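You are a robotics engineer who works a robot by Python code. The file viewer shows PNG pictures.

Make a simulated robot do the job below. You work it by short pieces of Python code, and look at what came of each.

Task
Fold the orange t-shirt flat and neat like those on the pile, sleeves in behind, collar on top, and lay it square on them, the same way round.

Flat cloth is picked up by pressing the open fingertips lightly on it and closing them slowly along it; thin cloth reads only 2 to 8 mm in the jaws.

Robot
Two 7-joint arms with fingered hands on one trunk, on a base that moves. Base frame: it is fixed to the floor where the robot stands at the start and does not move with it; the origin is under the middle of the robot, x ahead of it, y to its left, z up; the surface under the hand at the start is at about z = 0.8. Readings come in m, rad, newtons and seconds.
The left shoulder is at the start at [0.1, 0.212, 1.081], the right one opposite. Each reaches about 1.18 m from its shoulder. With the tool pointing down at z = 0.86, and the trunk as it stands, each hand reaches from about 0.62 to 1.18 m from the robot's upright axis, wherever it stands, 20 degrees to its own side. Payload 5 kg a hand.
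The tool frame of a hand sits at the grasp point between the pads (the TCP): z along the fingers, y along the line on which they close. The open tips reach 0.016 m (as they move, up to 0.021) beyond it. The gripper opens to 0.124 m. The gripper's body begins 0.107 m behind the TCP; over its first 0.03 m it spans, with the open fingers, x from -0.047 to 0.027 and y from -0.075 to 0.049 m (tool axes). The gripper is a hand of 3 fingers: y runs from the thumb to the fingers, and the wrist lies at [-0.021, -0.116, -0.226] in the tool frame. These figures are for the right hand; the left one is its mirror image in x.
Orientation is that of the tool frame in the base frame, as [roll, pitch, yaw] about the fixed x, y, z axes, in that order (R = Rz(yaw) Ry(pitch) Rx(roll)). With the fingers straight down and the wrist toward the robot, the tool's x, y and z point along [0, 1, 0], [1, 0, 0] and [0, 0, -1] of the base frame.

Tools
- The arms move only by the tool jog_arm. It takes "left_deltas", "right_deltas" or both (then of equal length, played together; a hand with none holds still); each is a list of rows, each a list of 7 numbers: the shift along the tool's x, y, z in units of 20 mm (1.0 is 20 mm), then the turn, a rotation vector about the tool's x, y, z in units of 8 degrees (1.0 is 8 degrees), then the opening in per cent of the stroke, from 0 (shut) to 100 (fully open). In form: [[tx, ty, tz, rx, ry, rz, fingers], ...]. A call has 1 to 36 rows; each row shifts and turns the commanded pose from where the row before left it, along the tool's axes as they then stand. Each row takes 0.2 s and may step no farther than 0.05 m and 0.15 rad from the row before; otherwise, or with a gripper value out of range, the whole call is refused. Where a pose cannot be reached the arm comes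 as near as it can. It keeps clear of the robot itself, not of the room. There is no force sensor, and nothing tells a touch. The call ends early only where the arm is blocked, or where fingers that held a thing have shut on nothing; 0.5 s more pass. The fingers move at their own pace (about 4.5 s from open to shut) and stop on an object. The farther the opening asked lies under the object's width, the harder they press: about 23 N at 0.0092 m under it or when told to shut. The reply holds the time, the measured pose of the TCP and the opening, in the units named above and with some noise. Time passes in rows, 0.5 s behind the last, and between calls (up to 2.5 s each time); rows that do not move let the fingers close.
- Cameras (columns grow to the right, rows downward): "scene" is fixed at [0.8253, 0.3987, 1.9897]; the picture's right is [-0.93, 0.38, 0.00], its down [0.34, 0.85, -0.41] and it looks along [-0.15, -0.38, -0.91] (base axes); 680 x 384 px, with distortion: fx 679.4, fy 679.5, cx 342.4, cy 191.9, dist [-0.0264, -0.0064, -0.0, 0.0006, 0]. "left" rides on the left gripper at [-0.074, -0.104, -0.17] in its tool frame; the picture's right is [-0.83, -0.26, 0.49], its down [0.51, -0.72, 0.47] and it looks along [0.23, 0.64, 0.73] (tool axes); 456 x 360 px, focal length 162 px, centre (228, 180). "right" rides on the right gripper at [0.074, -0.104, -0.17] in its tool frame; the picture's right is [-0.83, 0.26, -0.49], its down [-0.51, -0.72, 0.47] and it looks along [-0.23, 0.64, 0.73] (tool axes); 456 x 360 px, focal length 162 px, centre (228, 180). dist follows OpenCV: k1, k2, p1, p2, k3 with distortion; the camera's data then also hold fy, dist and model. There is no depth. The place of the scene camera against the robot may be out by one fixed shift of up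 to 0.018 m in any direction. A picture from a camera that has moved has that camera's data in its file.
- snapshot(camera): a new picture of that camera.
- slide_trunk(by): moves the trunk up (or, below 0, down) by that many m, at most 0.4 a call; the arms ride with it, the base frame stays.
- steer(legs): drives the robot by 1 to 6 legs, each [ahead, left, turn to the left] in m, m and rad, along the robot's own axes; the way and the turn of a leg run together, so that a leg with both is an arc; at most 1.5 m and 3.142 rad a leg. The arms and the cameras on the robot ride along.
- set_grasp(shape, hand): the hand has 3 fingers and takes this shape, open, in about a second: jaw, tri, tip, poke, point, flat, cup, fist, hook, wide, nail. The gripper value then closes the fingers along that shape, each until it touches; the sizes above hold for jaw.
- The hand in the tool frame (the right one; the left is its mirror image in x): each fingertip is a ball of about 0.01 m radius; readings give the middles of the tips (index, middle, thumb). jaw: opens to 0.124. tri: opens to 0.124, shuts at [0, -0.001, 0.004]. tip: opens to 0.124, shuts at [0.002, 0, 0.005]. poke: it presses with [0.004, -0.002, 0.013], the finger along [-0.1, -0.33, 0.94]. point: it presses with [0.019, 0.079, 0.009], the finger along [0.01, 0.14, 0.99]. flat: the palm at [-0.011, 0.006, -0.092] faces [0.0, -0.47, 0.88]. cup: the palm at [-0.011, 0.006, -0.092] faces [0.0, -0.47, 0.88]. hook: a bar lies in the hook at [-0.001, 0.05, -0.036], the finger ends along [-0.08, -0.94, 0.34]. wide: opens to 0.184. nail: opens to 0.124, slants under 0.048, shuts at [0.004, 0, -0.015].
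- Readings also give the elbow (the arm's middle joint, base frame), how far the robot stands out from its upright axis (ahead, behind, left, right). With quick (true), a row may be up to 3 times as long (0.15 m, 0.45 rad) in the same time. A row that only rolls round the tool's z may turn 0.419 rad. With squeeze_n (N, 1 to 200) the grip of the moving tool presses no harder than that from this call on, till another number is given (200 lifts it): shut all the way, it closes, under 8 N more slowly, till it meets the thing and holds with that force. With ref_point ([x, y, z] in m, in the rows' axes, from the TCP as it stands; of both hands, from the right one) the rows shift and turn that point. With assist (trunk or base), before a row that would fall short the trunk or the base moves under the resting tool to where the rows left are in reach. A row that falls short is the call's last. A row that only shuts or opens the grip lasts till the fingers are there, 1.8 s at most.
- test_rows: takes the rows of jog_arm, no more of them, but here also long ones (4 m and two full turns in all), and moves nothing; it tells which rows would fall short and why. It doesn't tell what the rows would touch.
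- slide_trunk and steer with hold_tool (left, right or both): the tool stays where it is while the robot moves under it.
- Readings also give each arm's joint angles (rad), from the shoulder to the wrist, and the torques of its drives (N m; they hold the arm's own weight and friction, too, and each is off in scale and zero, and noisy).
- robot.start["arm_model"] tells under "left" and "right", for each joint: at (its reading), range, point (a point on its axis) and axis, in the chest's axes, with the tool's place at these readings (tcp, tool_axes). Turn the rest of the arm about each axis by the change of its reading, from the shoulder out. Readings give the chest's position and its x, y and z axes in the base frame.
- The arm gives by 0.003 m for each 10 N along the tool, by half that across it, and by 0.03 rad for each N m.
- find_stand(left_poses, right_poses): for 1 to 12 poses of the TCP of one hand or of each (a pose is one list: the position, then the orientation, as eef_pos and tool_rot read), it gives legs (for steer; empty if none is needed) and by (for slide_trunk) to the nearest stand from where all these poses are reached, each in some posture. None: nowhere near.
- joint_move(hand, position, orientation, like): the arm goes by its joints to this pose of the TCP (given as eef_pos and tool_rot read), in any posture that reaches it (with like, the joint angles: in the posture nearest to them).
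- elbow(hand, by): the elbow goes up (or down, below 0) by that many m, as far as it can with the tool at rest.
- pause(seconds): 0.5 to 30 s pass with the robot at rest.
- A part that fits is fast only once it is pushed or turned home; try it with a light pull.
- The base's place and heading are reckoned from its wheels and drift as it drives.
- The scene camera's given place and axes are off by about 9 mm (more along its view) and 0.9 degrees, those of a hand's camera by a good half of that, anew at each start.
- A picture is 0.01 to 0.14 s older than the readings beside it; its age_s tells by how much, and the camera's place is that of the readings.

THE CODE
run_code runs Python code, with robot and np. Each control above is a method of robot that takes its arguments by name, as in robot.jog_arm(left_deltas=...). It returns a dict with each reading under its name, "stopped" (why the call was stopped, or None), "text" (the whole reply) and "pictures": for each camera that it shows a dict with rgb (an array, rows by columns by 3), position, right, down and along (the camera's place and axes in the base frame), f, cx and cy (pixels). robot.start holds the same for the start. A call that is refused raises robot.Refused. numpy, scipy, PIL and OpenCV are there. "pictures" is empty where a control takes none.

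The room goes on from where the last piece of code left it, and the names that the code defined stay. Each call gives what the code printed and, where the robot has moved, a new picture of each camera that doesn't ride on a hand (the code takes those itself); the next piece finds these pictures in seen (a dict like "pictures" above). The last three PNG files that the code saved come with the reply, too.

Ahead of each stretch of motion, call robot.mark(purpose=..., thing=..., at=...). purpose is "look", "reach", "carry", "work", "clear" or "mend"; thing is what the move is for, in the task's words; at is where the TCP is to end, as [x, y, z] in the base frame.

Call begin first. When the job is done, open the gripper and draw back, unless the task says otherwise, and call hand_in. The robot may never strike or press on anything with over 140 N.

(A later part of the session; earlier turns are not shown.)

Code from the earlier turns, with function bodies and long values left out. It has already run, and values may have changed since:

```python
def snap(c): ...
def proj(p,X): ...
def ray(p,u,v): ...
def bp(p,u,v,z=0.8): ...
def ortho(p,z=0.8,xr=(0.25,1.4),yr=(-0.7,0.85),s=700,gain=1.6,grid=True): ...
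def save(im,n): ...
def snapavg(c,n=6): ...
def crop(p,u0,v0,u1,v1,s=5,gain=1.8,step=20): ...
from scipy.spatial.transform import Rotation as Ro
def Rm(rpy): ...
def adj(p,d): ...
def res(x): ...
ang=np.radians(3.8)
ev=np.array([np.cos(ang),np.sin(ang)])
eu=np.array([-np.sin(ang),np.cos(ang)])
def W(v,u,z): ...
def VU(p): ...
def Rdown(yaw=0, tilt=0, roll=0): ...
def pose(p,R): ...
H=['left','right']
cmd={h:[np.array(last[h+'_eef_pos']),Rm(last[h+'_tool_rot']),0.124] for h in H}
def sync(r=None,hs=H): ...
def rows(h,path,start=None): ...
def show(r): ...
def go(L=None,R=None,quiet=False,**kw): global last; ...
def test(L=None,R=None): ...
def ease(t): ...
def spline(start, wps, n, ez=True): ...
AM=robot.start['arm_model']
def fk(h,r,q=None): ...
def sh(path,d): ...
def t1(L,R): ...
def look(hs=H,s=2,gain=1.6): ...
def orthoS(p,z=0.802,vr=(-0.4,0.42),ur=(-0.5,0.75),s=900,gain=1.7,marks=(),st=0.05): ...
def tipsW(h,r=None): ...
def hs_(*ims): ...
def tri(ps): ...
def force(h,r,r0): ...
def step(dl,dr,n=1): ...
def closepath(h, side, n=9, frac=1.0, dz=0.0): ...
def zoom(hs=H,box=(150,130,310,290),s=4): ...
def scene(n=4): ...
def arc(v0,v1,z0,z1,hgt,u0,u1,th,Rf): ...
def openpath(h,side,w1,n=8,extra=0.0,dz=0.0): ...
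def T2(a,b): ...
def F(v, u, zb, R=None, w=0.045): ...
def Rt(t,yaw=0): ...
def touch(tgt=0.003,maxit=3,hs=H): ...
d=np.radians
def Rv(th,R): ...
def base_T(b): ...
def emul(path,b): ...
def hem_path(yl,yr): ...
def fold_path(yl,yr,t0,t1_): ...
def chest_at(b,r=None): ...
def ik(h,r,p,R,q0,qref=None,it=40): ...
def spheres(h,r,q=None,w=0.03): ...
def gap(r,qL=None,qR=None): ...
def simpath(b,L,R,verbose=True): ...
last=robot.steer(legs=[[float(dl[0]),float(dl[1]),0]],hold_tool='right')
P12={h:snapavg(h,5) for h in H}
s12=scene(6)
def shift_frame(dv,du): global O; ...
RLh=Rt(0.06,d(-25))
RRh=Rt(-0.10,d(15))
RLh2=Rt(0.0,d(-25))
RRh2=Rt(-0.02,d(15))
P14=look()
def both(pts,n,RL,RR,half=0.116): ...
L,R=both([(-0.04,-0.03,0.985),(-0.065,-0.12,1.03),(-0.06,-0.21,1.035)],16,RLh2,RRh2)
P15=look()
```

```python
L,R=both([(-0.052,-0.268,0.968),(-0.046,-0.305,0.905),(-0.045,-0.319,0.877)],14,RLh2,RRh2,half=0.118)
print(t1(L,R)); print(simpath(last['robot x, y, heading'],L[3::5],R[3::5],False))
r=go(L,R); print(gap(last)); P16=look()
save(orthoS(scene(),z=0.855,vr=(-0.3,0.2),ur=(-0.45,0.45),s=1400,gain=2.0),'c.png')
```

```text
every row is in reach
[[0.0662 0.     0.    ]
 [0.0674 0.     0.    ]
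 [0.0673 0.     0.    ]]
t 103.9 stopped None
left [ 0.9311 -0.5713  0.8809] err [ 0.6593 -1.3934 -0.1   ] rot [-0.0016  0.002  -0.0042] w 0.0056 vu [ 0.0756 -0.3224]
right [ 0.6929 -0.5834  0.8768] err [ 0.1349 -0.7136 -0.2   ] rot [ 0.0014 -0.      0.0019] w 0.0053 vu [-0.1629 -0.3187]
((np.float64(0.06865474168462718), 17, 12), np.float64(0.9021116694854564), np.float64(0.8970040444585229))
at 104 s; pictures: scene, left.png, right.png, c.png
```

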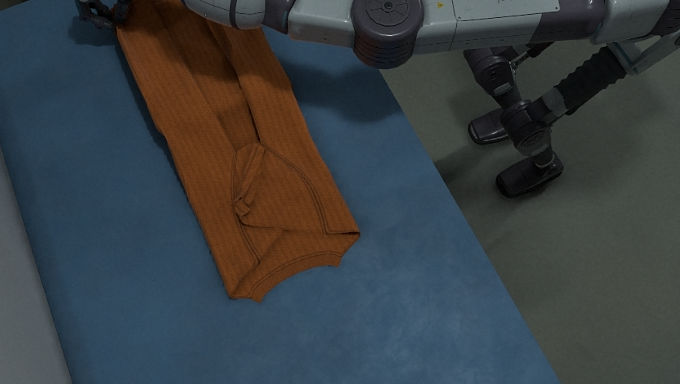

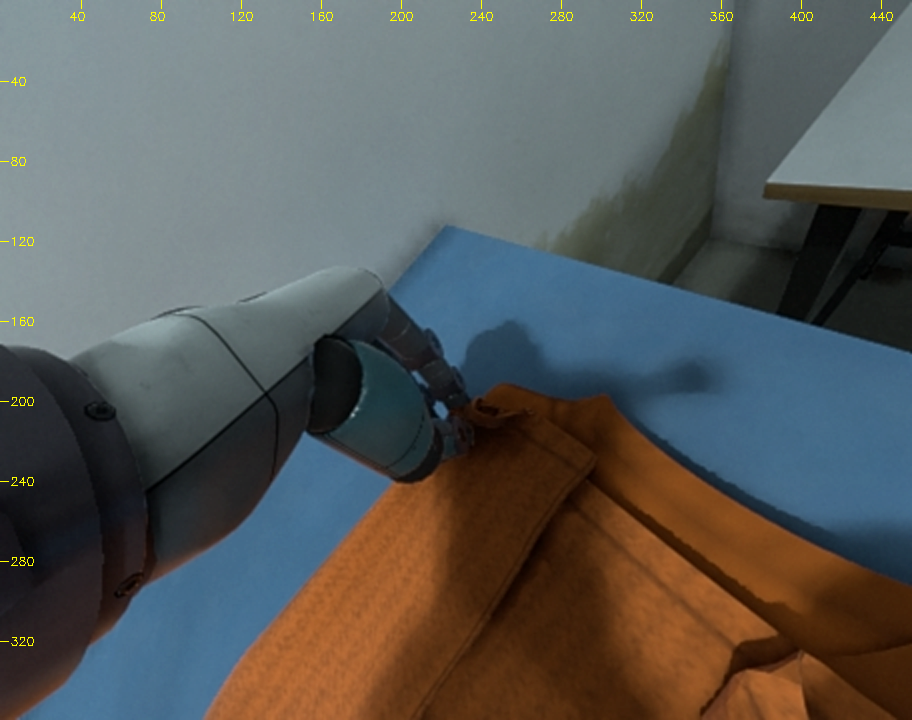

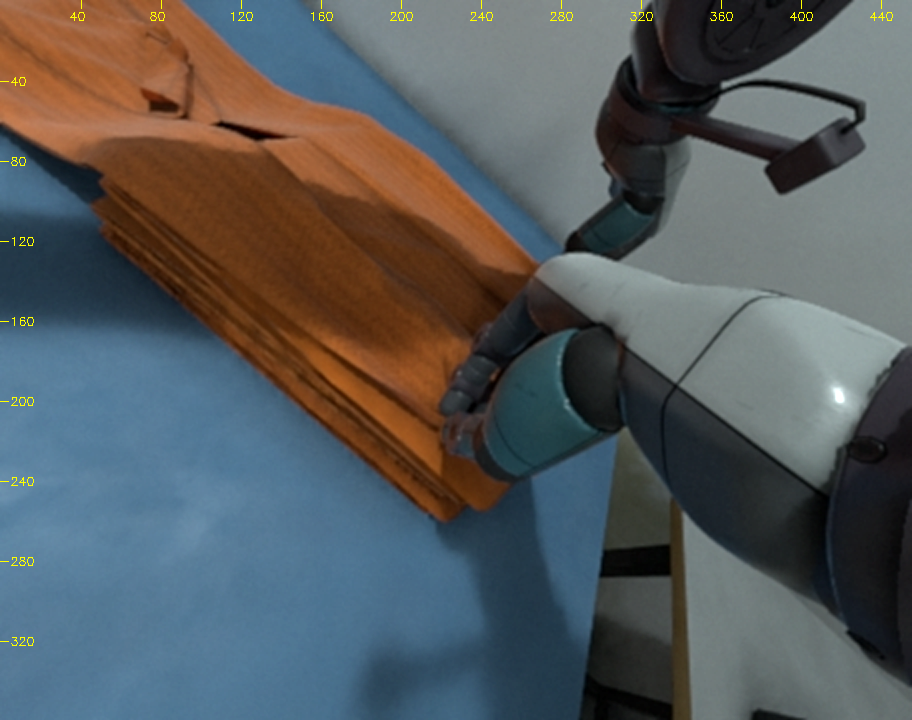

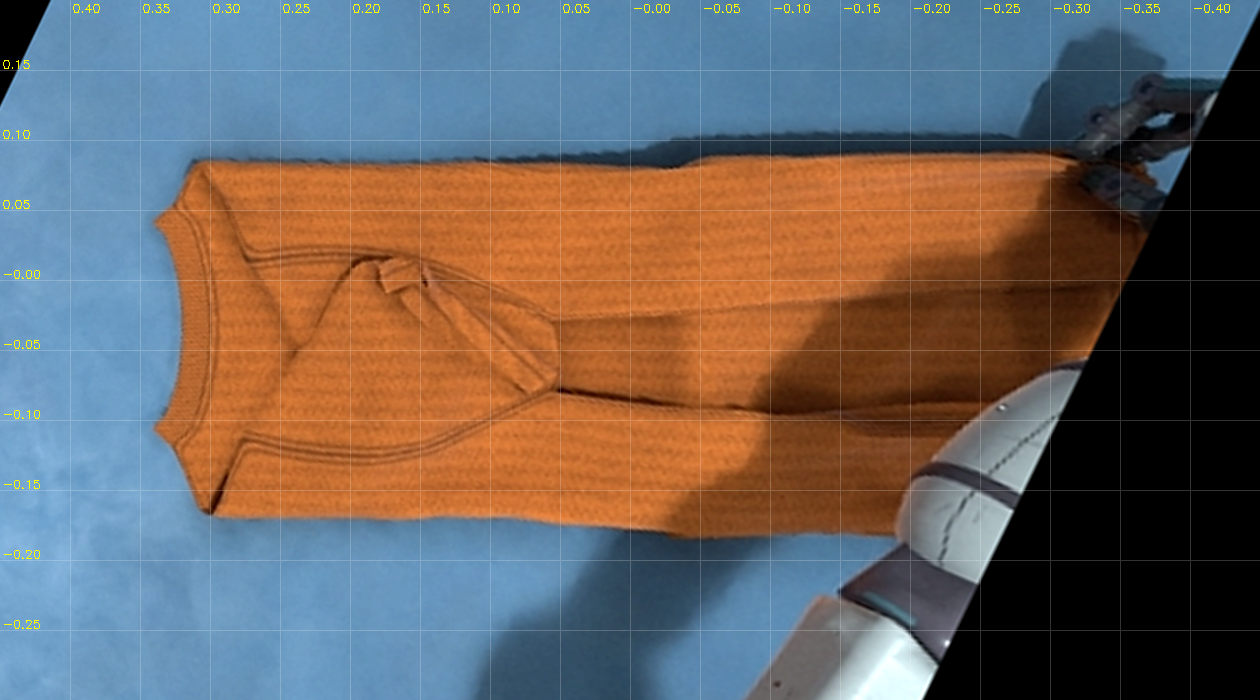

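```python
kw=dict(vr=(-0.25,0.16),ur=(-0.45,-0.1),s=1800,gain=2.0)
save(hs_(orthoS(P16['left'],z=0.858,marks=tipsW('left'),**kw),orthoS(P16['right'],z=0.85,marks=tipsW('right'),**kw)),'a.png')
```

```text
at 104 s; pictures: a.png
```

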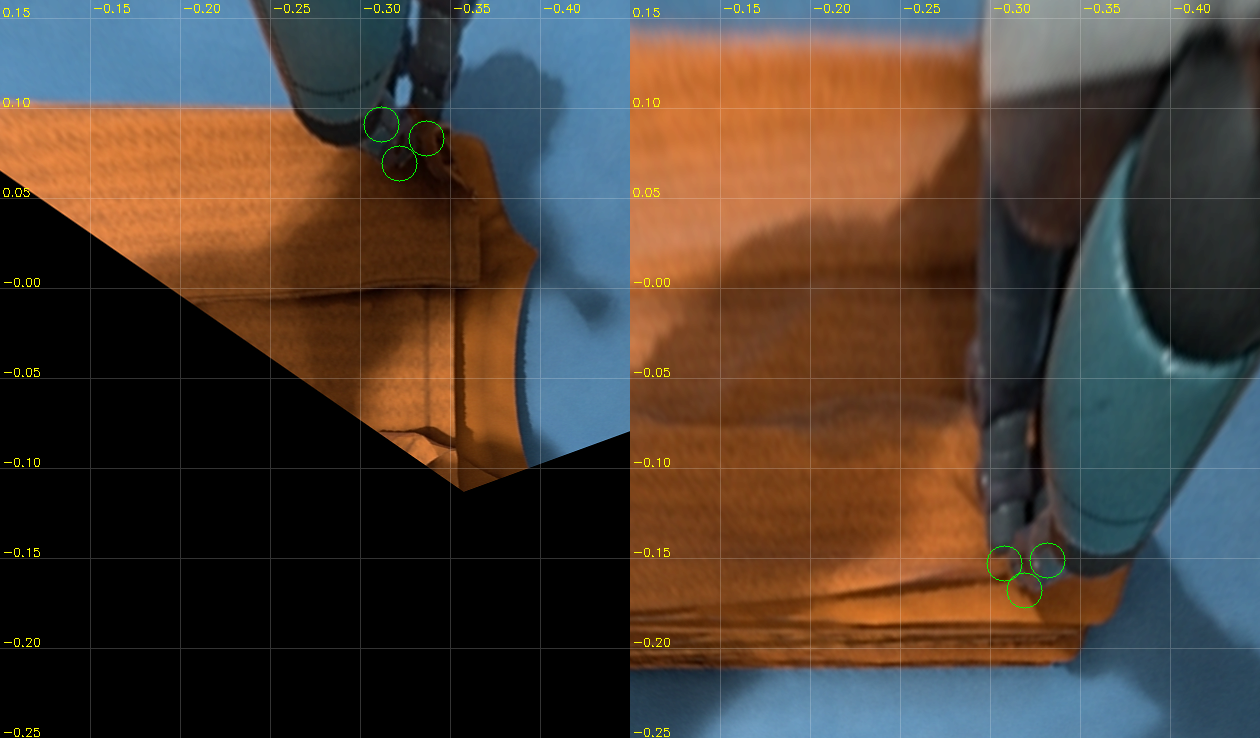

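```python
L=openpath('left',1,0.032,n=7,dz=-0.003); R=openpath('right',-1,0.032,n=7,dz=-0.003)
L+=spline(L[-1],[(L[-1][0]+[0,0,0.03],RLh2,0.032),(W(0.085,-0.27,0.96),RLh2,0.032)],7)
R+=spline(R[-1],[(R[-1][0]+[0,0,0.03],RRh2,0.032),(W(-0.175,-0.275,0.956),RRh2,0.032)],7)
print(t1(L,R))
robot.mark(purpose='clear',thing='orange t-shirt, hem on the pile',at=list(map(float,L[-1][0])))
r=go(L,R); P17=look(); s17=scene(8)
save(orthoS(s17,z=0.808,vr=(-0.25,0.17),ur=(-0.05,0.42),s=2400,gain=2.0),'c.png')
```

```text
every row is in reach
t 108.3 stopped None
left [ 0.9386 -0.5187  0.9588] err [ 1.5612 -0.344  -1.2   ] rot [-0.0016  0.002  -0.0042] w 0.0324 vu [ 0.0865 -0.2704]
right [ 0.6789 -0.5402  0.9555] err [ 0.9582  0.3762 -0.5   ] rot [0.0024 0.002  0.002 ] w 0.0323 vu [-0.174  -0.2747]
at 108 s; pictures: scene, left.png, right.png, c.png
```

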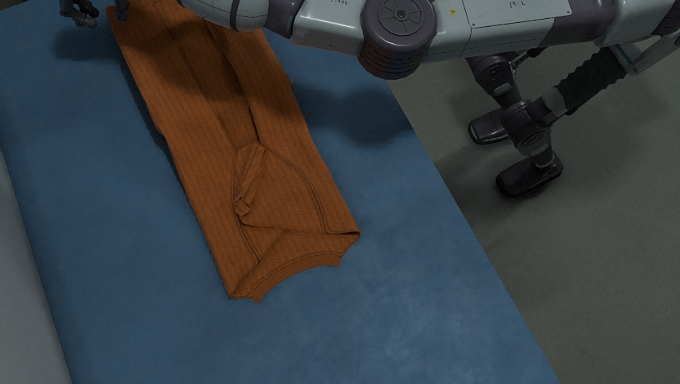

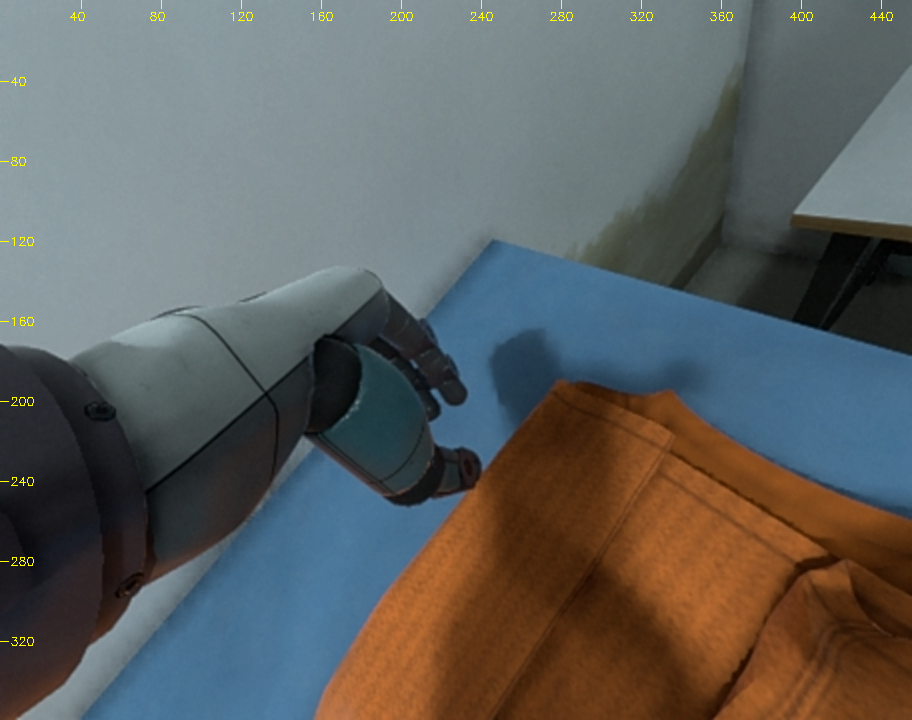

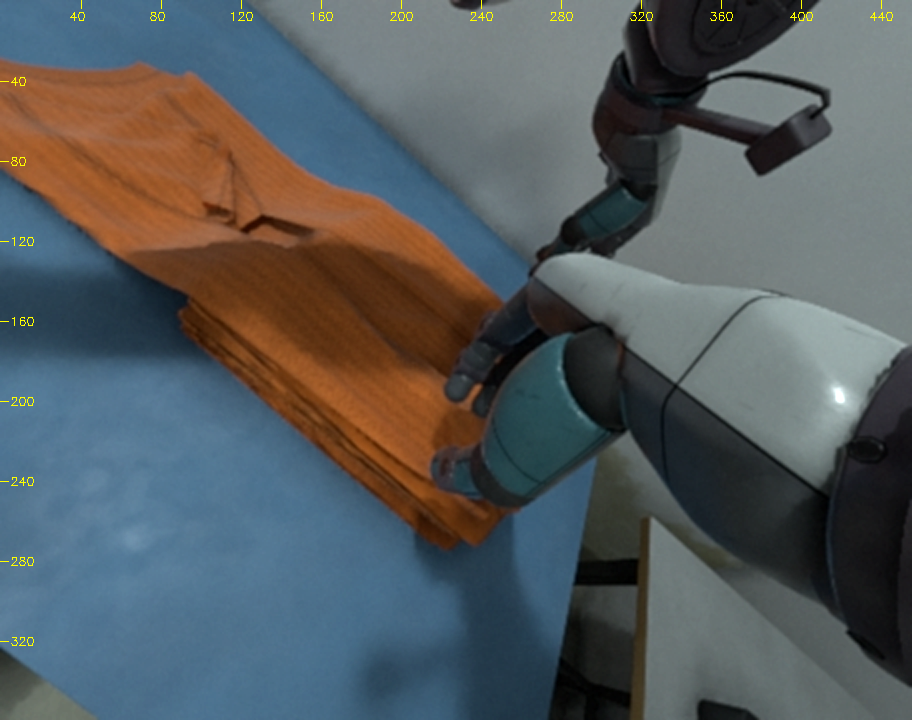

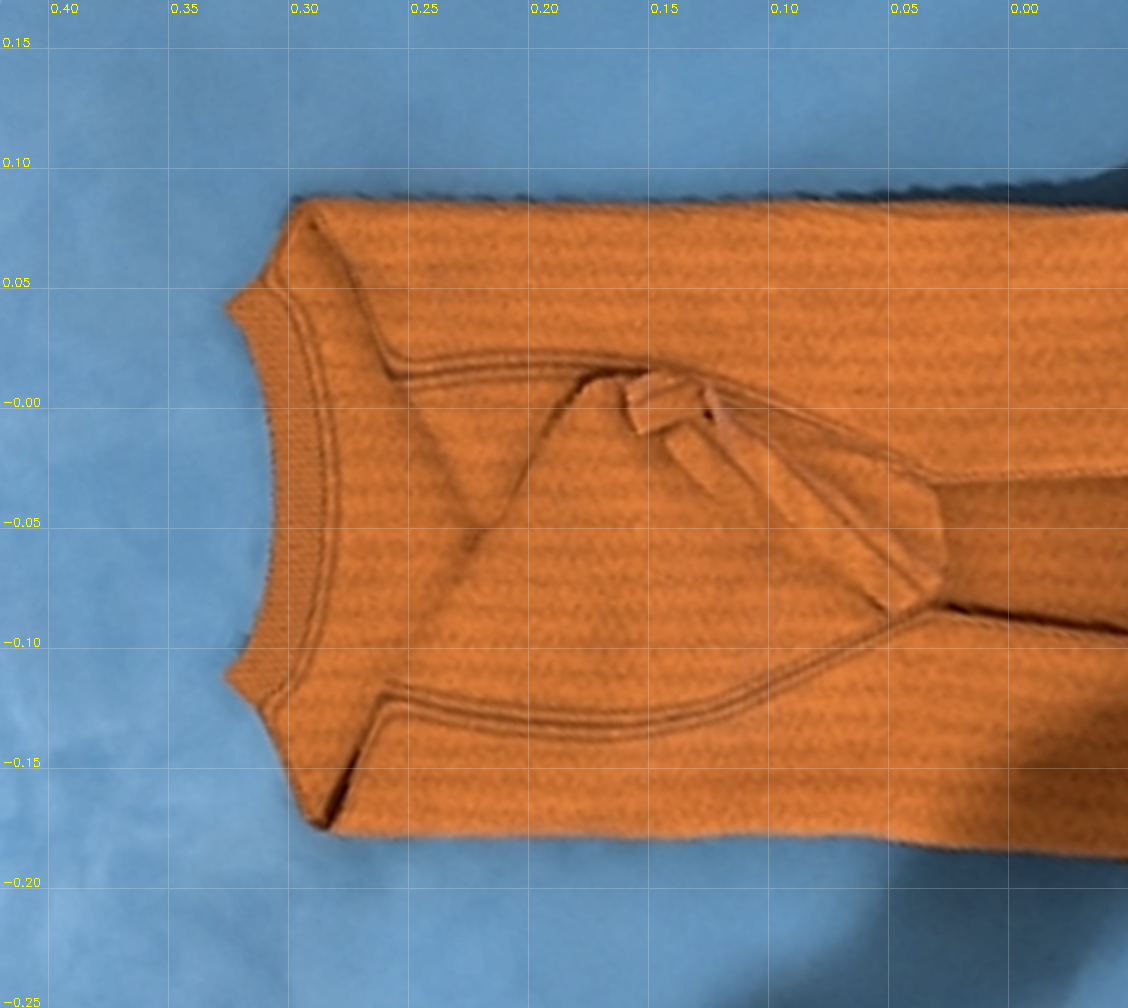

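```python
def rodr(a,t):
    K=np.array([[0,-a[2],a[1]],[a[2],0,-a[0]],[-a[1],a[0],0]]); return np.eye(3)+np.sin(t)*K+(1-np.cos(t))*K@K
AX={h:np.array([np.array(a)/np.linalg.norm(a) for a in AM[h]['axis']]) for h in H}; PT={h:np.array(AM[h]['point']) for h in H}
def fk(h,r,q=None):
    m=AM[h]; q=np.array(r[h+'_joint angles'] if q is None else q); Rr=np.array(r['chest axes']).T; t=np.array(r['chest position'],float); pts=np.zeros((7,3));axs=np.zeros((7,3))
    for i in range(7):
        a=AX[h][i]; p=PT[h][i]; pts[i]=Rr@p+t; axs[i]=Rr@a
        Rr=Rr@rodr(a,q[i]-m['at'][i]); t=pts[i]-Rr@p
    tcp=Rr@m['tcp']+t; return tcp,Rr@np.array(m['tool_axes']).T,pts,axs,np.cross(axs,tcp-pts).T
def ik(h,r,p,R,q0,it=40):
    rg=np.array(AM[h]['range']); q=np.array(q0,float); mid=rg.mean(1); hw=(rg[:,1]-rg[:,0])/2
    for k in range(it):
        t,Rr,pts,axs,J=fk(h,r,q); E=R@Rr.T
        e=np.r_[p-t,0.3*Ro.from_matrix(E).as_rotvec()]; Jf=np.vstack([J,0.3*axs.T])
        if k>6 and np.linalg.norm(e)<3e-4: break
        Ji=Jf.T@np.linalg.inv(Jf@Jf.T+1e-4*np.eye(6))
        g=-np.sign(q-mid)*np.maximum(0,np.abs(q-mid)-hw+0.35)*0.8
        ze=np.r_[np.cross(axs[:3],pts[3]-pts[:3])[:,2],0,0,0,0]; g=g+ze*max(0,1.0-pts[3][2])*4
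        dq=Ji@e+(np.eye(7)-np.linalg.pinv(Jf,1e-3)@Jf)@g
        q=np.clip(q+dq*min(1,0.3/max(1e-9,np.abs(dq).max())),rg[:,0]+0.03,rg[:,1]-0.03)
    return q,np.linalg.norm(e[:3]),np.linalg.norm(e[3:])/0.3
def ori(yaw,t0,rot,tilt=0.0): return Rv(d(rot),Rdown(ang+d(yaw),tilt,d(-t0)))
def evalpose(b,pL,RL,pR,RR):
    r=chest_at(b); qL,eL,aL=ik('left',r,pL,RL,last['left_joint angles']); qR,eR,aR=ik('right',r,pR,RR,last['right_joint angles'])
    g,l1,l2=gap(r,qL,qR); return max(eL,eR,aL*.3,aR*.3),g[0],g[1:],l1,l2,qL,qR
import time; t_=time.time()
for yl,yr in [(-25,15),(-15,15),(-25,0)]:
  print('yaw',yl,yr)
  for b in [(-0.06,-0.32,0),(-0.06,-0.15,0),(-0.06,0.0,0),(-0.06,-0.32,0.35),(-0.06,-0.15,-0.2)]:
    s=''
    for t0 in (0,20,35,50):
        o=evalpose(b,W(0.065,0.275,0.82),ori(yl,t0,0),W(-0.155,0.268,0.815),ori(yr,t0,0)); s+=' | t0 %d e%.3f g%.3f'%(t0,o[0],o[1])
    print(' start',b,s)
  for b in [(-0.06,-0.32,0),(-0.02,-0.32,-0.35),(-0.06,-0.5,0),(-0.02,-0.5,-0.3),(0.0,-0.6,0)]:
    s=''
    for t1_ in (50,65,80,95):
        o=evalpose(b,W(0.072,-0.34,0.9),ori(yl,30,30+t1_),W(-0.163,-0.34,0.9),ori(yr,30,30+t1_)); s+=' | t1 %d e%.3f g%.3f lo%.2f/%.2f'%(t1_,o[0],o[1],o[3],o[4])
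    print(' end',b,s)
print(time.time()-t_)
```

```text
yaw -25 15
 start (-0.06, -0.32, 0)  | t0 0 e0.000 g0.047 | t0 20 e0.000 g0.042 | t0 35 e0.000 g0.029 | t0 50 e0.030 g-0.002
 start (-0.06, -0.15, 0)  | t0 0 e0.000 g0.052 | t0 20 e0.000 g0.090 | t0 35 e0.000 g0.100 | t0 50 e0.000 g0.083
 start (-0.06, 0.0, 0)  | t0 0 e0.000 g0.052 | t0 20 e0.000 g0.090 | t0 35 e0.000 g0.117 | t0 50 e0.000 g0.130
 start (-0.06, -0.32, 0.35)  | t0 0 e0.000 g0.019 | t0 20 e0.000 g0.003 | t0 35 e0.000 g-0.037 | t0 50 e0.022 g-0.068
 start (-0.06, -0.15, -0.2)  | t0 0 e0.000 g0.052 | t0 20 e0.000 g0.090 | t0 35 e0.000 g0.108 | t0 50 e0.000 g0.094
 end (-0.06, -0.32, 0)  | t1 50 e0.202 g0.133 lo0.90/0.91 | t1 65 e0.253 g0.147 lo0.91/0.88 | t1 80 e0.294 g0.141 lo0.91/0.81 | t1 95 e0.318 g0.118 lo0.86/0.74
 end (-0.02, -0.32, -0.35)  | t1 50 e0.022 g0.059 lo0.90/0.90 | t1 65 e0.052 g0.043 lo0.90/0.86 | t1 80 e0.076 g0.030 lo0.91/0.80 | t1 95 e0.082 g0.014 lo0.87/0.73
 end (-0.06, -0.5, 0)  | t1 50 e0.100 g0.063 lo0.89/0.91 | t1 65 e0.150 g0.064 lo0.90/0.88 | t1 80 e0.089 g0.018 lo0.88/0.79 | t1 95 e0.146 g-0.009 lo0.84/0.70
 end (-0.02, -0.5, -0.3)  | t1 50 e0.000 g0.078 lo0.89/0.90 | t1 65 e0.000 g0.057 lo0.88/0.87 | t1 80 e0.000 g0.023 lo0.87/0.79 | t1 95 e0.001 g-0.028 lo0.82/0.70
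 end (0.0, -0.6, 0)  | t1 50 e0.000 g0.068 lo0.89/0.90 | t1 65 e0.000 g0.048 lo0.88/0.85 | t1 80 e0.000 g0.015 lo0.87/0.76 | t1 95 e0.055 g-0.028 lo0.82/0.70
yaw -15 15
 start (-0.06, -0.32, 0)  | t0 0 e0.000 g0.039 | t0 20 e0.000 g0.039 | t0 35 e0.000 g0.031 | t0 50 e0.030 g0.020
 start (-0.06, -0.15, 0)  | t0 0 e0.000 g0.061 | t0 20 e0.000 g0.087 | t0 35 e0.000 g0.090 | t0 50 e0.000 g0.081
 start (-0.06, 0.0, 0)  | t0 0 e0.000 g0.061 | t0 20 e0.000 g0.087 | t0 35 e0.000 g0.106 | t0 50 e0.000 g0.118
 start (-0.06, -0.32, 0.35)  | t0 0 e0.000 g0.014 | t0 20 e0.000 g0.012 | t0 35 e0.000 g-0.002 | t0 50 e0.000 g-0.054
 start (-0.06, -0.15, -0.2)  | t0 0 e0.000 g0.061 | t0 20 e0.000 g0.087 | t0 35 e0.000 g0.096 | t0 50 e0.000 g0.090
 end (-0.06, -0.32, 0)  | t1 50 e0.196 g0.143 lo0.91/0.91 | t1 65 e0.246 g0.152 lo0.91/0.88 | t1 80 e0.285 g0.130 lo0.88/0.81 | t1 95 e0.309 g0.110 lo0.84/0.74
 end (-0.02, -0.32, -0.35)  | t1 50 e0.004 g0.031 lo0.90/0.90 | t1 65 e0.032 g0.027 lo0.90/0.86 | t1 80 e0.059 g0.012 lo0.88/0.80 | t1 95 e0.077 g-0.004 lo0.85/0.73
 end (-0.06, -0.5, 0)  | t1 50 e0.108 g0.030 lo0.90/0.91 | t1 65 e0.153 g0.042 lo0.89/0.88 | t1 80 e0.185 g0.022 lo0.87/0.79 | t1 95 e0.203 g-0.003 lo0.83/0.70
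 end (-0.02, -0.5, -0.3)  | t1 50 e0.000 g0.066 lo0.90/0.90 | t1 65 e0.000 g0.047 lo0.89/0.87 | t1 80 e0.000 g0.025 lo0.86/0.79 | t1 95 e0.000 g-0.003 lo0.81/0.70
 end (0.0, -0.6, 0)  | t1 50 e0.000 g0.057 lo0.90/0.90 | t1 65 e0.000 g0.040 lo0.89/0.85 | t1 80 e0.000 g0.019 lo0.86/0.76 | t1 95 e0.000 g-0.008 lo0.81/0.70
yaw -25 0
 start (-0.06, -0.32, 0)  | t0 0 e0.000 g0.017 | t0 20 e0.000 g0.010 | t0 35 e0.000 g-0.006 | t0 50 e0.115 g0.026
 start (-0.06, -0.15, 0)  | t0 0 e0.000 g0.052 | t0 20 e0.000 g0.064 | t0 35 e0.000 g0.064 | t0 50 e0.000 g0.043
 start (-0.06, 0.0, 0)  | t0 0 e0.000 g0.052 | t0 20 e0.000 g0.084 | t0 35 e0.000 g0.107 | t0 50 e0.000 g0.094
 start (-0.06, -0.32, 0.35)  | t0 0 e0.000 g-0.009 | t0 20 e0.000 g-0.013 | t0 35 e0.000 g-0.074 | t0 50 e0.022 g-0.109
 start (-0.06, -0.15, -0.2)  | t0 0 e0.000 g0.052 | t0 20 e0.000 g0.076 | t0 35 e0.000 g0.077 | t0 50 e0.000 g0.055
 end (-0.06, -0.32, 0)  | t1 50 e0.202 g0.133 lo0.90/0.90 | t1 65 e0.253 g0.144 lo0.91/0.89 | t1 80 e0.294 g0.141 lo0.91/0.86 | t1 95 e0.318 g0.118 lo0.86/0.79
 end (-0.02, -0.32, -0.35)  | t1 50 e0.022 g0.057 lo0.90/0.90 | t1 65 e0.052 g0.042 lo0.90/0.89 | t1 80 e0.076 g0.026 lo0.91/0.84 | t1 95 e0.082 g0.012 lo0.87/0.78
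 end (-0.06, -0.5, 0)  | t1 50 e0.100 g0.062 lo0.89/0.90 | t1 65 e0.150 g0.064 lo0.90/0.89 | t1 80 e0.089 g0.023 lo0.88/0.85 | t1 95 e0.146 g-0.006 lo0.84/0.78
 end (-0.02, -0.5, -0.3)  | t1 50 e0.000 g0.074 lo0.89/0.90 | t1 65 e0.000 g0.053 lo0.88/0.89 | t1 80 e0.000 g0.022 lo0.87/0.84 | t1 95 e0.001 g-0.027 lo0.82/0.76
 end (0.0, -0.6, 0)  | t1 50 e0.000 g0.065 lo0.89/0.90 | t1 65 e0.000 g0.046 lo0.88/0.89 | t1 80 e0.000 g0.015 lo0.87/0.84 | t1 95 e0.055 g-0.029 lo0.82/0.76
1.4958338737487793
at 108 s; pictures: none, as the robot has not moved
```

```python
def lowtab(h,r,q):
    lo=9
    for i,(a,ra) in enumerate(spheres(h,r,q)):
        if i in (15,16): continue
        v,u=VU(a)
        if v>-0.37-ra and u>-0.52-ra: lo=min(lo,a[2]-ra)
    return lo
def evalpath(b,poses,q0=None):
    r=chest_at(b); qL,qR=q0 or (last['left_joint angles'],last['right_joint angles']); E=[];G=[];Lo=[];Q=[]
    for pL,RL,pR,RR in poses:
        qL,eL,aL=ik('left',r,pL,RL,qL); qR,eR,aR=ik('right',r,pR,RR,qR)
        E.append(max(eL,eR,aL*.3,aR*.3)); G.append(gap(r,qL,qR)[0][0]); Lo.append(min(lowtab('left',r,qL),lowtab('right',r,qR))); Q.append((qL,qR))
    return np.array(E),np.array(G),np.array(Lo),Q
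def fp(u,z,rot,yl,yr,t0): return (W(0.072,u,z+0.004),ori(yl,t0,rot),W(-0.163,u,z),ori(yr,t0,rot))
res_=[]
for yl,yr in [(-25,10),(-20,15)]:
 for tot in (100,115):
  t0=40
  poses=[fp(0.09,1.125,70,yl,yr,t0),fp(-0.05,1.17,90,yl,yr,t0),fp(-0.22,1.08,tot-8,yl,yr,t0),fp(-0.35,0.905,tot,yl,yr,t0),fp(-0.39,0.92,tot,yl,yr,t0)]
  for bx in (-0.08,0.0,0.08):
    for by in (-0.25,-0.35,-0.45,-0.55):
      for hd in (0,-0.15,-0.3,-0.45):
        E,G,Lo,Q=evalpath((bx,by,hd),poses)
        res_.append((E.max(),G.min(),Lo.min(),yl,yr,tot,bx,by,hd,G))
ok=[x for x in res_ if x[0]<0.003]; ok.sort(key=lambda x:-x[1])
for tot in (100,115):
    for x in [x for x in ok if x[5]==tot][:8]: print(np.round(x[:9],3),x[9].round(3))
```

```text
[  0.      0.051   0.892 -25.     10.    100.      0.08   -0.45   -0.15 ] [0.051 0.057 0.084 0.086 0.069]
[  0.      0.05    0.895 -20.     15.    100.      0.08   -0.45   -0.15 ] [0.05  0.055 0.079 0.084 0.07 ]
[  0.003   0.046   0.892 -25.     10.    100.      0.08   -0.45   -0.3  ] [0.046 0.063 0.092 0.102 0.091]
[  0.      0.025   0.895 -20.     15.    100.      0.     -0.45   -0.3  ] [0.025 0.03  0.062 0.064 0.038]
[  0.      0.023   0.892 -25.     10.    100.      0.08   -0.55    0.   ] [0.023 0.035 0.075 0.089 0.078]
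[  0.      0.022   0.895 -20.     15.    100.      0.08   -0.55    0.   ] [0.022 0.034 0.07  0.086 0.076]
[  0.      0.019   0.892 -25.     10.    100.      0.08   -0.55   -0.15 ] [0.019 0.038 0.082 0.103 0.095]
[  0.      0.017   0.895 -20.     15.    100.      0.08   -0.55   -0.15 ] [0.017 0.036 0.077 0.099 0.092]
[  0.      0.019   0.873 -25.     10.    115.      0.08   -0.55   -0.15 ] [0.019 0.038 0.073 0.081 0.071]
[  0.      0.017   0.862 -20.     15.    115.      0.08   -0.55   -0.15 ] [0.017 0.036 0.067 0.078 0.068]
[  0.      0.002   0.862 -20.     15.    115.      0.     -0.55   -0.15 ] [0.002 0.01  0.04  0.038 0.008]
[  0.     -0.005   0.873 -25.     10.    115.      0.     -0.55   -0.3  ] [-0.005  0.01   0.05   0.06   0.041]
[  0.     -0.006   0.862 -20.     15.    115.      0.     -0.55   -0.3  ] [-0.006  0.009  0.05   0.06   0.048]
at 108 s; pictures: none, as the robot has not moved
```

```python
rng=np.random.default_rng(0)
def mk(x,tot=110):
    yl,yr,t0L,t0R,rs=x[3:8]
    f=lambda u,z,rot:(W(0.072,u,z+0.004),ori(yl,t0L,rot),W(-0.163,u,z),ori(yr,t0R,rot))
    return f,[f(0.08,1.135,rs),f(-0.05,1.17,(rs+tot)/2),f(-0.22,1.08,tot-6),f(-0.35,0.905,tot),f(-0.385,0.915,tot)]
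def score(x):
    f,poses=mk(x); E,G,Lo,Q=evalpath(x[:3],poses)
    jm=min(min((np.array(AM[h]['range'])[:,1]-q).min(),(q-np.array(AM[h]['range'])[:,0]).min()) for qq in Q for h,q in zip(H,qq))
    return min(G.min(),0.06)-5*E.max()-max(0,0.85-Lo.min())+0.1*min(jm,0.15),E.max(),G,Lo.min(),jm
lo=np.array([-0.05,-0.58,-0.4,-30,0,30,30,55]); hi=np.array([0.1,-0.35,0.1,-10,20,42,42,85])
best=np.array([0.08,-0.5,-0.15,-25,10,40,40,70.]); bs=score(best)
for it in range(260):
    x=np.clip(best+rng.normal(size=8)*(hi-lo)*(0.2 if it<130 else 0.08),lo,hi); s=score(x)
    if s[0]>bs[0]: best,bs=x,s
print(best,bs)
f,poses=mk(best)
for b in [(-0.06,-0.15,0),(0,-0.15,0),(0,-0.2,-0.1),(0.04,-0.2,-0.15),(0.0,-0.1,0),(0.04,-0.25,-0.1),(0.04,-0.25,0)]:
    E,G,Lo,Q=evalpath(b,[f(0.275,0.88,0),f(0.275,0.815,0),f(0.26,0.92,20),f(0.19,1.05,50),poses[0]]); print(b,E.round(3),G.round(3),Lo.round(3))
```

```text
[  0.0741  -0.4554  -0.1665 -21.4164  11.611   41.9447  30.6529  67.8902] (np.float64(0.0660601921654002), np.float64(6.574982762790758e-05), array([0.0652, 0.0692, 0.0826, 0.0814, 0.0663]), np.float64(0.8519839580214635), np.float64(0.06388941303539741))
(-0.06, -0.15, 0) [0. 0. 0. 0. 0.] [0.097 0.101 0.114 0.09  0.024] [0.89  0.825 0.934 1.062 1.125]
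(0, -0.15, 0) [0. 0. 0. 0. 0.] [0.122 0.125 0.125 0.106 0.077] [0.89  0.825 0.934 1.062 1.126]
(0, -0.2, -0.1) [0. 0. 0. 0. 0.] [0.108 0.111 0.118 0.098 0.082] [0.89  0.825 0.934 1.062 1.083]
(0.04, -0.2, -0.15) [0. 0. 0. 0. 0.] [0.123 0.125 0.125 0.106 0.096] [0.891 0.825 0.934 1.062 1.06 ]
(0.0, -0.1, 0) [0. 0. 0. 0. 0.] [0.125 0.125 0.125 0.112 0.074] [0.89  0.825 0.934 1.062 1.14 ]
(0.04, -0.25, -0.1) [0. 0. 0. 0. 0.] [0.101 0.105 0.113 0.097 0.09 ] [0.891 0.825 0.934 1.062 1.066]
(0.04, -0.25, 0) [0. 0. 0. 0. 0.] [0.095 0.1   0.113 0.098 0.086] [0.89  0.825 0.934 1.062 1.097]
at 108 s; pictures: none, as the robot has not moved
```

```python
def mk1(x,tot):
    yl,yr,t0L,t0R,rs=x[3:8]
    f=lambda u,z,rot:(W(0.072,u,z+0.004),ori(yl,t0L,rot),W(-0.163,u,z),ori(yr,t0R,rot))
    return f,[f(0.275,0.815,0),f(0.2,1.04,rs*0.6),f(0.08,1.135,rs),f(-0.05,1.17,(rs+tot)/2),f(-0.22,1.08,tot-6),f(-0.35,0.905,tot),f(-0.38,0.915,tot)]
def score1(x,tot):
    f,poses=mk1(x,tot); E,G,Lo,Q=evalpath(x[:3],poses)
    jm=min(min((np.array(AM[h]['range'])[:,1]-q).min(),(q-np.array(AM[h]['range'])[:,0]).min()) for qq in Q for h,q in zip(H,qq))
    return min(G.min(),0.05)-5*E.max()-max(0,0.85-Lo[1:].min())+0.1*min(jm,0.15),E.round(3),G.round(3),Lo.round(3),jm
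lo=np.array([0.0,-0.5,-0.45,-30,0,25,25,55]); hi=np.array([0.13,-0.25,0.1,-10,25,45,42,85])
out={}
for tot in (100,110):
    bst=np.array([0.1,-0.38,-0.17,-22,12,42,32,68.]); bs=score1(bst,tot)
    for it in range(220):
        x=np.clip(bst+rng.normal(size=8)*(hi-lo)*(0.15 if it<110 else 0.06),lo,hi); s=score1(x,tot)
        if s[0]>bs[0]: bst,bs=x,s
    print(tot,bst,bs); out[tot]=bst
```

```text
100 [  0.0926  -0.271   -0.3494 -16.7835  22.9505  33.6516  26.2484  57.3977] (np.float64(-0.34770680268370996), array([0.077, 0.   , 0.   , 0.   , 0.   , 0.051, 0.076]), array([0.102, 0.09 , 0.091, 0.084, 0.076, 0.051, 0.075]), array([0.83 , 1.02 , 0.981, 0.963, 0.974, 0.836, 0.884]), np.float64(0.02999999999999997))
110 [  0.13    -0.3204  -0.2504 -11.8772  24.8809  38.6445  25.6389  63.154 ] (np.float64(-0.4157497047730024), array([0.084, 0.   , 0.   , 0.   , 0.   , 0.011, 0.083]), array([0.095, 0.087, 0.091, 0.084, 0.08 , 0.064, 0.076]), array([0.827, 1.019, 0.985, 0.954, 0.964, 0.803, 0.825]), np.float64(0.02999999999999997))
at 108 s; pictures: none, as the robot has not moved
```

```python
yl,yr,t0L,t0R=-21,12,40,32
def fpose(u,z,rot,w=0.0): return (W(0.072,u,z+0.004),ori(yl,t0L,rot),w),(W(-0.163,u,z),ori(yr,t0R,rot),w)
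def unz(ps): return [p[0] for p in ps],[p[1] for p in ps]
B1=(0.04,-0.21,-0.1); B2=(0.075,-0.46,-0.165)
L,R=unz([fpose(0.1,0.95,25),fpose(0.275,0.88,0),fpose(0.275,0.815,0),fpose(0.26,0.92,20),fpose(0.19,1.05,50),fpose(0.08,1.135,68)])
print(t1(emul(L,B1),emul(R,B1)))
for tot in (105,110,115):
    L,R=unz([fpose(-0.1,1.05,50),fpose(0.08,1.135,68),fpose(-0.05,1.17,90),fpose(-0.22,1.08,tot-6),fpose(-0.35,0.905,tot),fpose(-0.39,0.92,tot)])
    print(tot,t1(emul(L,B2),emul(R,B2)))
```

```text
every row is in reach
105 every row is in reach
110 every row is in reach
115 every row is in reach
at 108 s; pictures: scene
```

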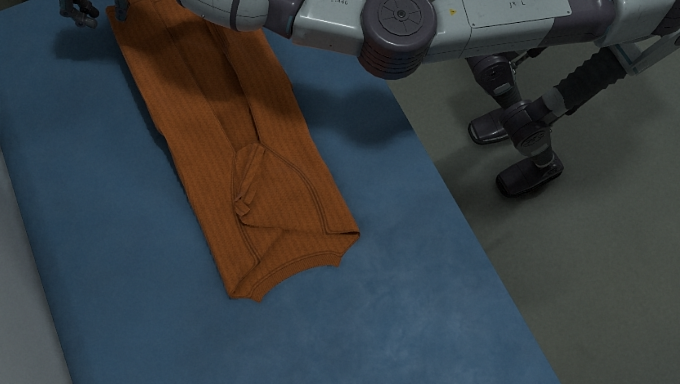

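```python
def leg_to(b):
    x,y,h=last['robot x, y, heading']; C=np.array(last['chest axes']); h=np.arctan2(-C[1][0],C[1][1]); dh=b[2]-h; a=h+dh/2
    dx,dy=b[0]-x,b[1]-y
    return [float(dx*np.cos(a)+dy*np.sin(a)),float(-dx*np.sin(a)+dy*np.cos(a)),float(dh)]
robot.mark(purpose='reach',thing='orange t-shirt, both shoulders',at=list(map(float,W(0.072,0.272,0.82))))
print(leg_to(B1))
last=robot.steer(legs=[leg_to(B1)]); print(last['text']); sync(); print(gap(last))
```

```text
[0.10161891536166803, 0.11470259823002332, -0.10409997702656505]
time: 110.1
left_eef_pos: [1.0169, -0.5081, 0.9596]
left_tool_rot: [3.14, -0.002, 1.103]
left_grip_width: 0.0324
left_shape: jaw
left_fingertips: [[-0.0086, 0.0253, 0.0047], [0.016, 0.0252, 0.0051], [-0.001, -0.0268, 0.004]]
left_joint angles: [2.286, -0.059, -1.424, 0.745, 1.232, -1.138, 0.478]
left_joint torques: [53.56, 2.45, 11.09, 2.55, 0.1, 1.49, 0.29]
left_elbow: [0.6252, -0.1149, 1.1191]
right_eef_pos: [0.7572, -0.5033, 0.956]
right_tool_rot: [3.122, -0.002, 1.796]
right_grip_width: 0.0323
right_shape: jaw
right_fingertips: [[0.0087, 0.0256, 0.005], [-0.0149, 0.0252, 0.0046], [-0.0007, -0.0266, 0.0036]]
right_joint angles: [2.169, 1.07, -1.293, 2.021, 1.265, -1.258, 0.656]
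right_joint torques: [28.1, 0.62, 17.31, -0.93, -0.48, 1.0, -0.02]
right_elbow: [0.3389, -0.853, 1.0771]
trunk travel left (down, up): [-0.266, 0.297]
robot x, y, heading: [0.0392, -0.2068, -0.101]
stands out: [1.08, 0.3, 0.28, 0.7]
chest position: [0.1227, -0.2154, 1.0895]
chest axes: [[0.7995, -0.0775, -0.5956], [0.097, 0.9953, 0.0006], [0.5927, -0.0582, 0.8033]]
((np.float64(0.08300022012327724), 17, 12), np.float64(0.9798465959808701), np.float64(0.9769447442099334))
at 110 s; pictures: scene
```

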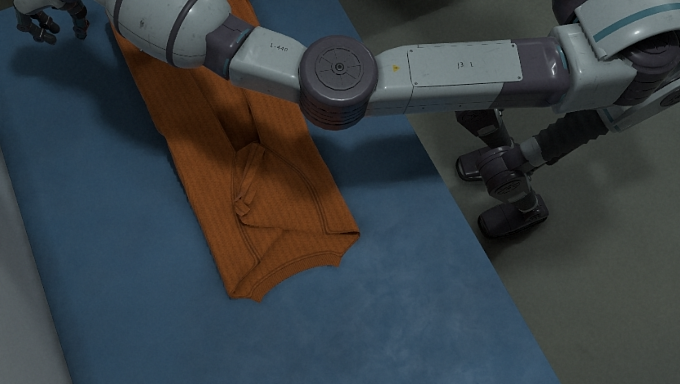

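```python
RLs=ori(yl,t0L,0,-0.14); RRs=ori(yr,t0R,0,-0.14)
for h,Rr in (('left',RLs),('right',RRs)): print(h,[(np.r_[(Rr@t)[:2]@ev,(Rr@t)[:2]@eu,(Rr@t)[2]]).round(4) for t in last[h+'_fingertips']])
L=spline(cmd['left'],[(W(0.085,0.05,0.95),ori(yl,20,0,-0.07),0.03),(W(0.072,0.23,0.895),ori(yl,36,0,-0.13),0.03),(W(0.072,0.267,0.856),RLs,0.03)],20)
R=spline(cmd['right'],[(W(-0.16,0.05,0.95),ori(yr,16,0,-0.07),0.03),(W(-0.163,0.23,0.89),ori(yr,29,0,-0.13),0.03),(W(-0.163,0.264,0.85),RRs,0.03)],20)
print(t1(L,R)); print(evalpath(last['robot x, y, heading'],[(l[0],l[1],r_[0],r_[1]) for l,r_ in zip(L[1::3],R[1::3])])[:3])
r=go(L,R); print(gap(last)); P18={h:snapavg(h,5) for h in H}
a=orthoS(P18['left'],z=0.808,vr=(-0.06,0.16),ur=(0.14,0.40),s=2400,marks=tipsW('left'))
b=orthoS(P18['right'],z=0.804,vr=(-0.25,-0.03),ur=(0.14,0.40),s=2400,marks=tipsW('right'))
save(hs_(a,b),'a.png')
save(hs_(*[crop(P18[h],130,130,330,330,s=3,gain=1.9) for h in H]),'z.png')
```

```text
left [array([ 0.0197, -0.0179,  0.0054]), array([ 0.0284, -0.0013, -0.0105]), array([-0.0257,  0.0063, -0.0061])]
right [array([ 0.025 ,  0.0102, -0.0052]), array([ 0.027 , -0.0097,  0.0075]), array([-0.0249, -0.0078, -0.0064])]
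every row is in reach
(array([0., 0., 0., 0., 0., 0., 0.]), array([0.0843, 0.088 , 0.0918, 0.0931, 0.0971, 0.1042, 0.1099]), array([0.9769, 0.9767, 0.975 , 0.9688, 0.9445, 0.9068, 0.8681]))
t 115.3 stopped None
left [0.889  0.0163 0.8547] err [ 0.5217 -0.3019 -1.3   ] rot [ 0.0003  0.001  -0.006 ] w 0.0304 vu [0.0725 0.2667]
right [ 0.6553 -0.0014  0.8495] err [ 1.1063  0.5659 -0.5   ] rot [0.0009 0.0034 0.0002] w 0.0304 vu [-0.1619  0.2645]
((np.float64(0.10840374449082321), 17, 12), np.float64(0.8658495563704037), np.float64(0.868712423538985))
at 115 s; pictures: scene, a.png, z.png
```

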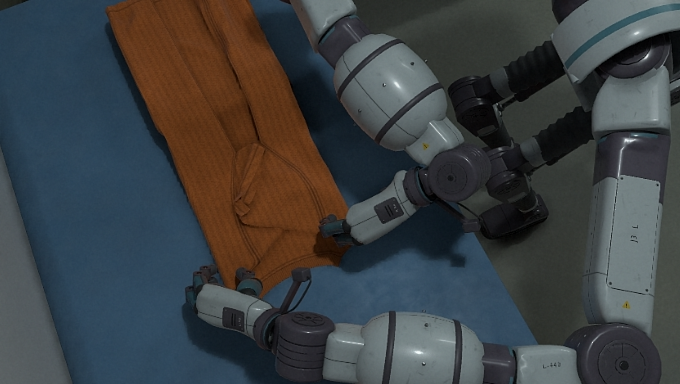

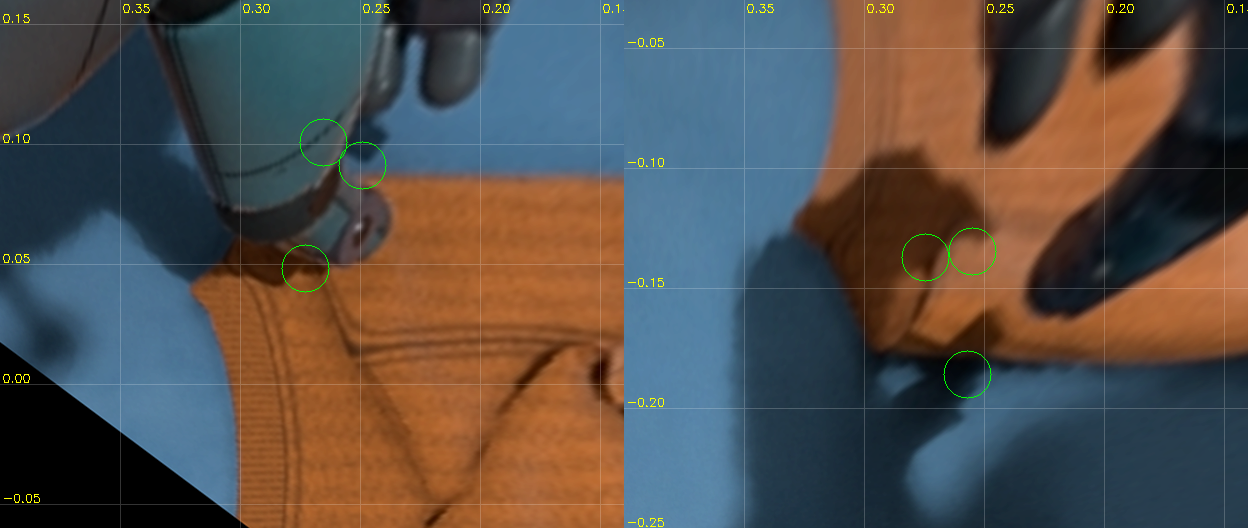

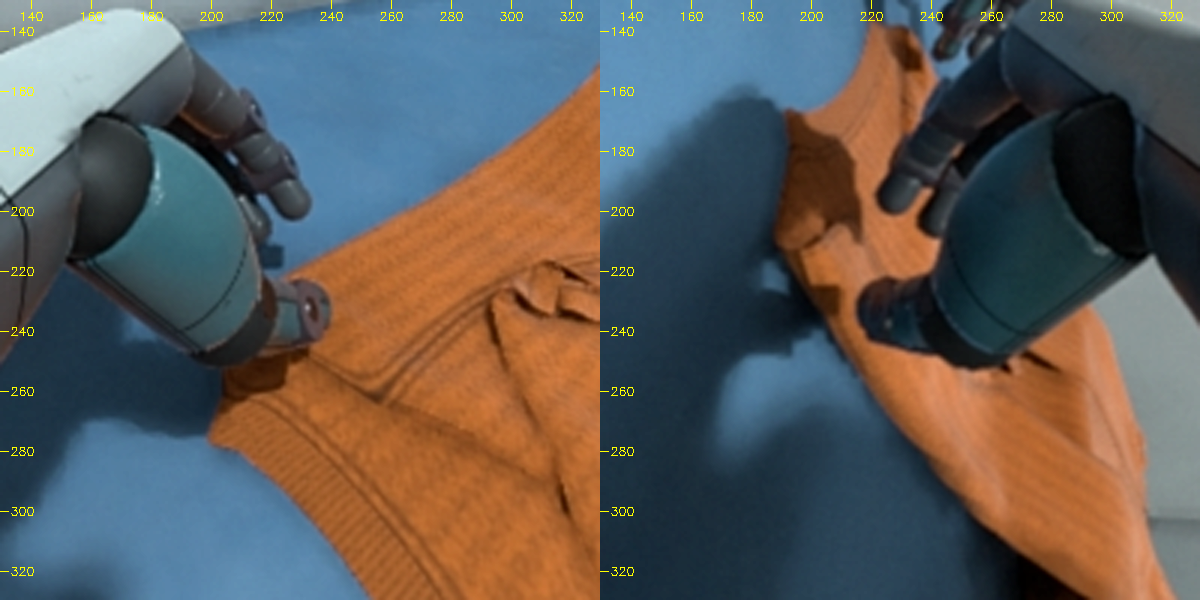

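```python
r0=last
L=spline(cmd['left'],[(W(0.070,0.264,0.835),RLs,0.03),(W(0.070,0.264,0.8205),RLs,0.03)],6)
R=spline(cmd['right'],[(W(-0.164,0.266,0.83),RRs,0.03),(W(-0.164,0.266,0.814),RRs,0.03)],6)
r=go(L,R); touch(0.0028)
P19a={h:snapavg(h,2) for h in H}
r=go(closepath('left',-1,n=7,frac=0.9,dz=-0.001),closepath('right',1,n=7,frac=0.9,dz=-0.0015))
for h in H: print(r[h+'_fingertips'])
P19=zoom(box=(160,140,310,290),s=4)
save(crop(scene(),170,170,400,350,s=5,gain=2.2),'c.png')
```

```text
t 116.9 stopped None
left [0.8868 0.013  0.8242] err [ 0.1185 -0.4759  3.7   ] rot [-0.0073  0.0011 -0.0006] w 0.0307 vu [0.0701 0.2635]
right [0.6522 0.0014 0.8173] err [-0.8634  1.4366  3.3   ] rot [ 0.0033  0.0038 -0.0023] w 0.0307 vu [-0.1648  0.2675]
t 119.2 stopped None
left [0.8749 0.0164 0.8243] err [ 1.1148 -1.068   4.8   ] rot [-0.0107  0.0025  0.0029] w 0.0105 vu [0.0584 0.2677]
right [0.6647 0.0051 0.8159] err [-1.3533  1.4608  3.4   ] rot [-0.0046  0.003   0.0027] w 0.0095 vu [-0.152   0.2704]
[[-0.0083, 0.0136, 0.0038], [0.0148, 0.0132, 0.0031], [-0.0011, -0.0059, 0.0013]]
[[0.0075, 0.013, 0.0041], [-0.0157, 0.0089, 0.002], [0.0011, -0.0075, 0.0016]]
at 119 s; pictures: scene, z.png, c.png
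```

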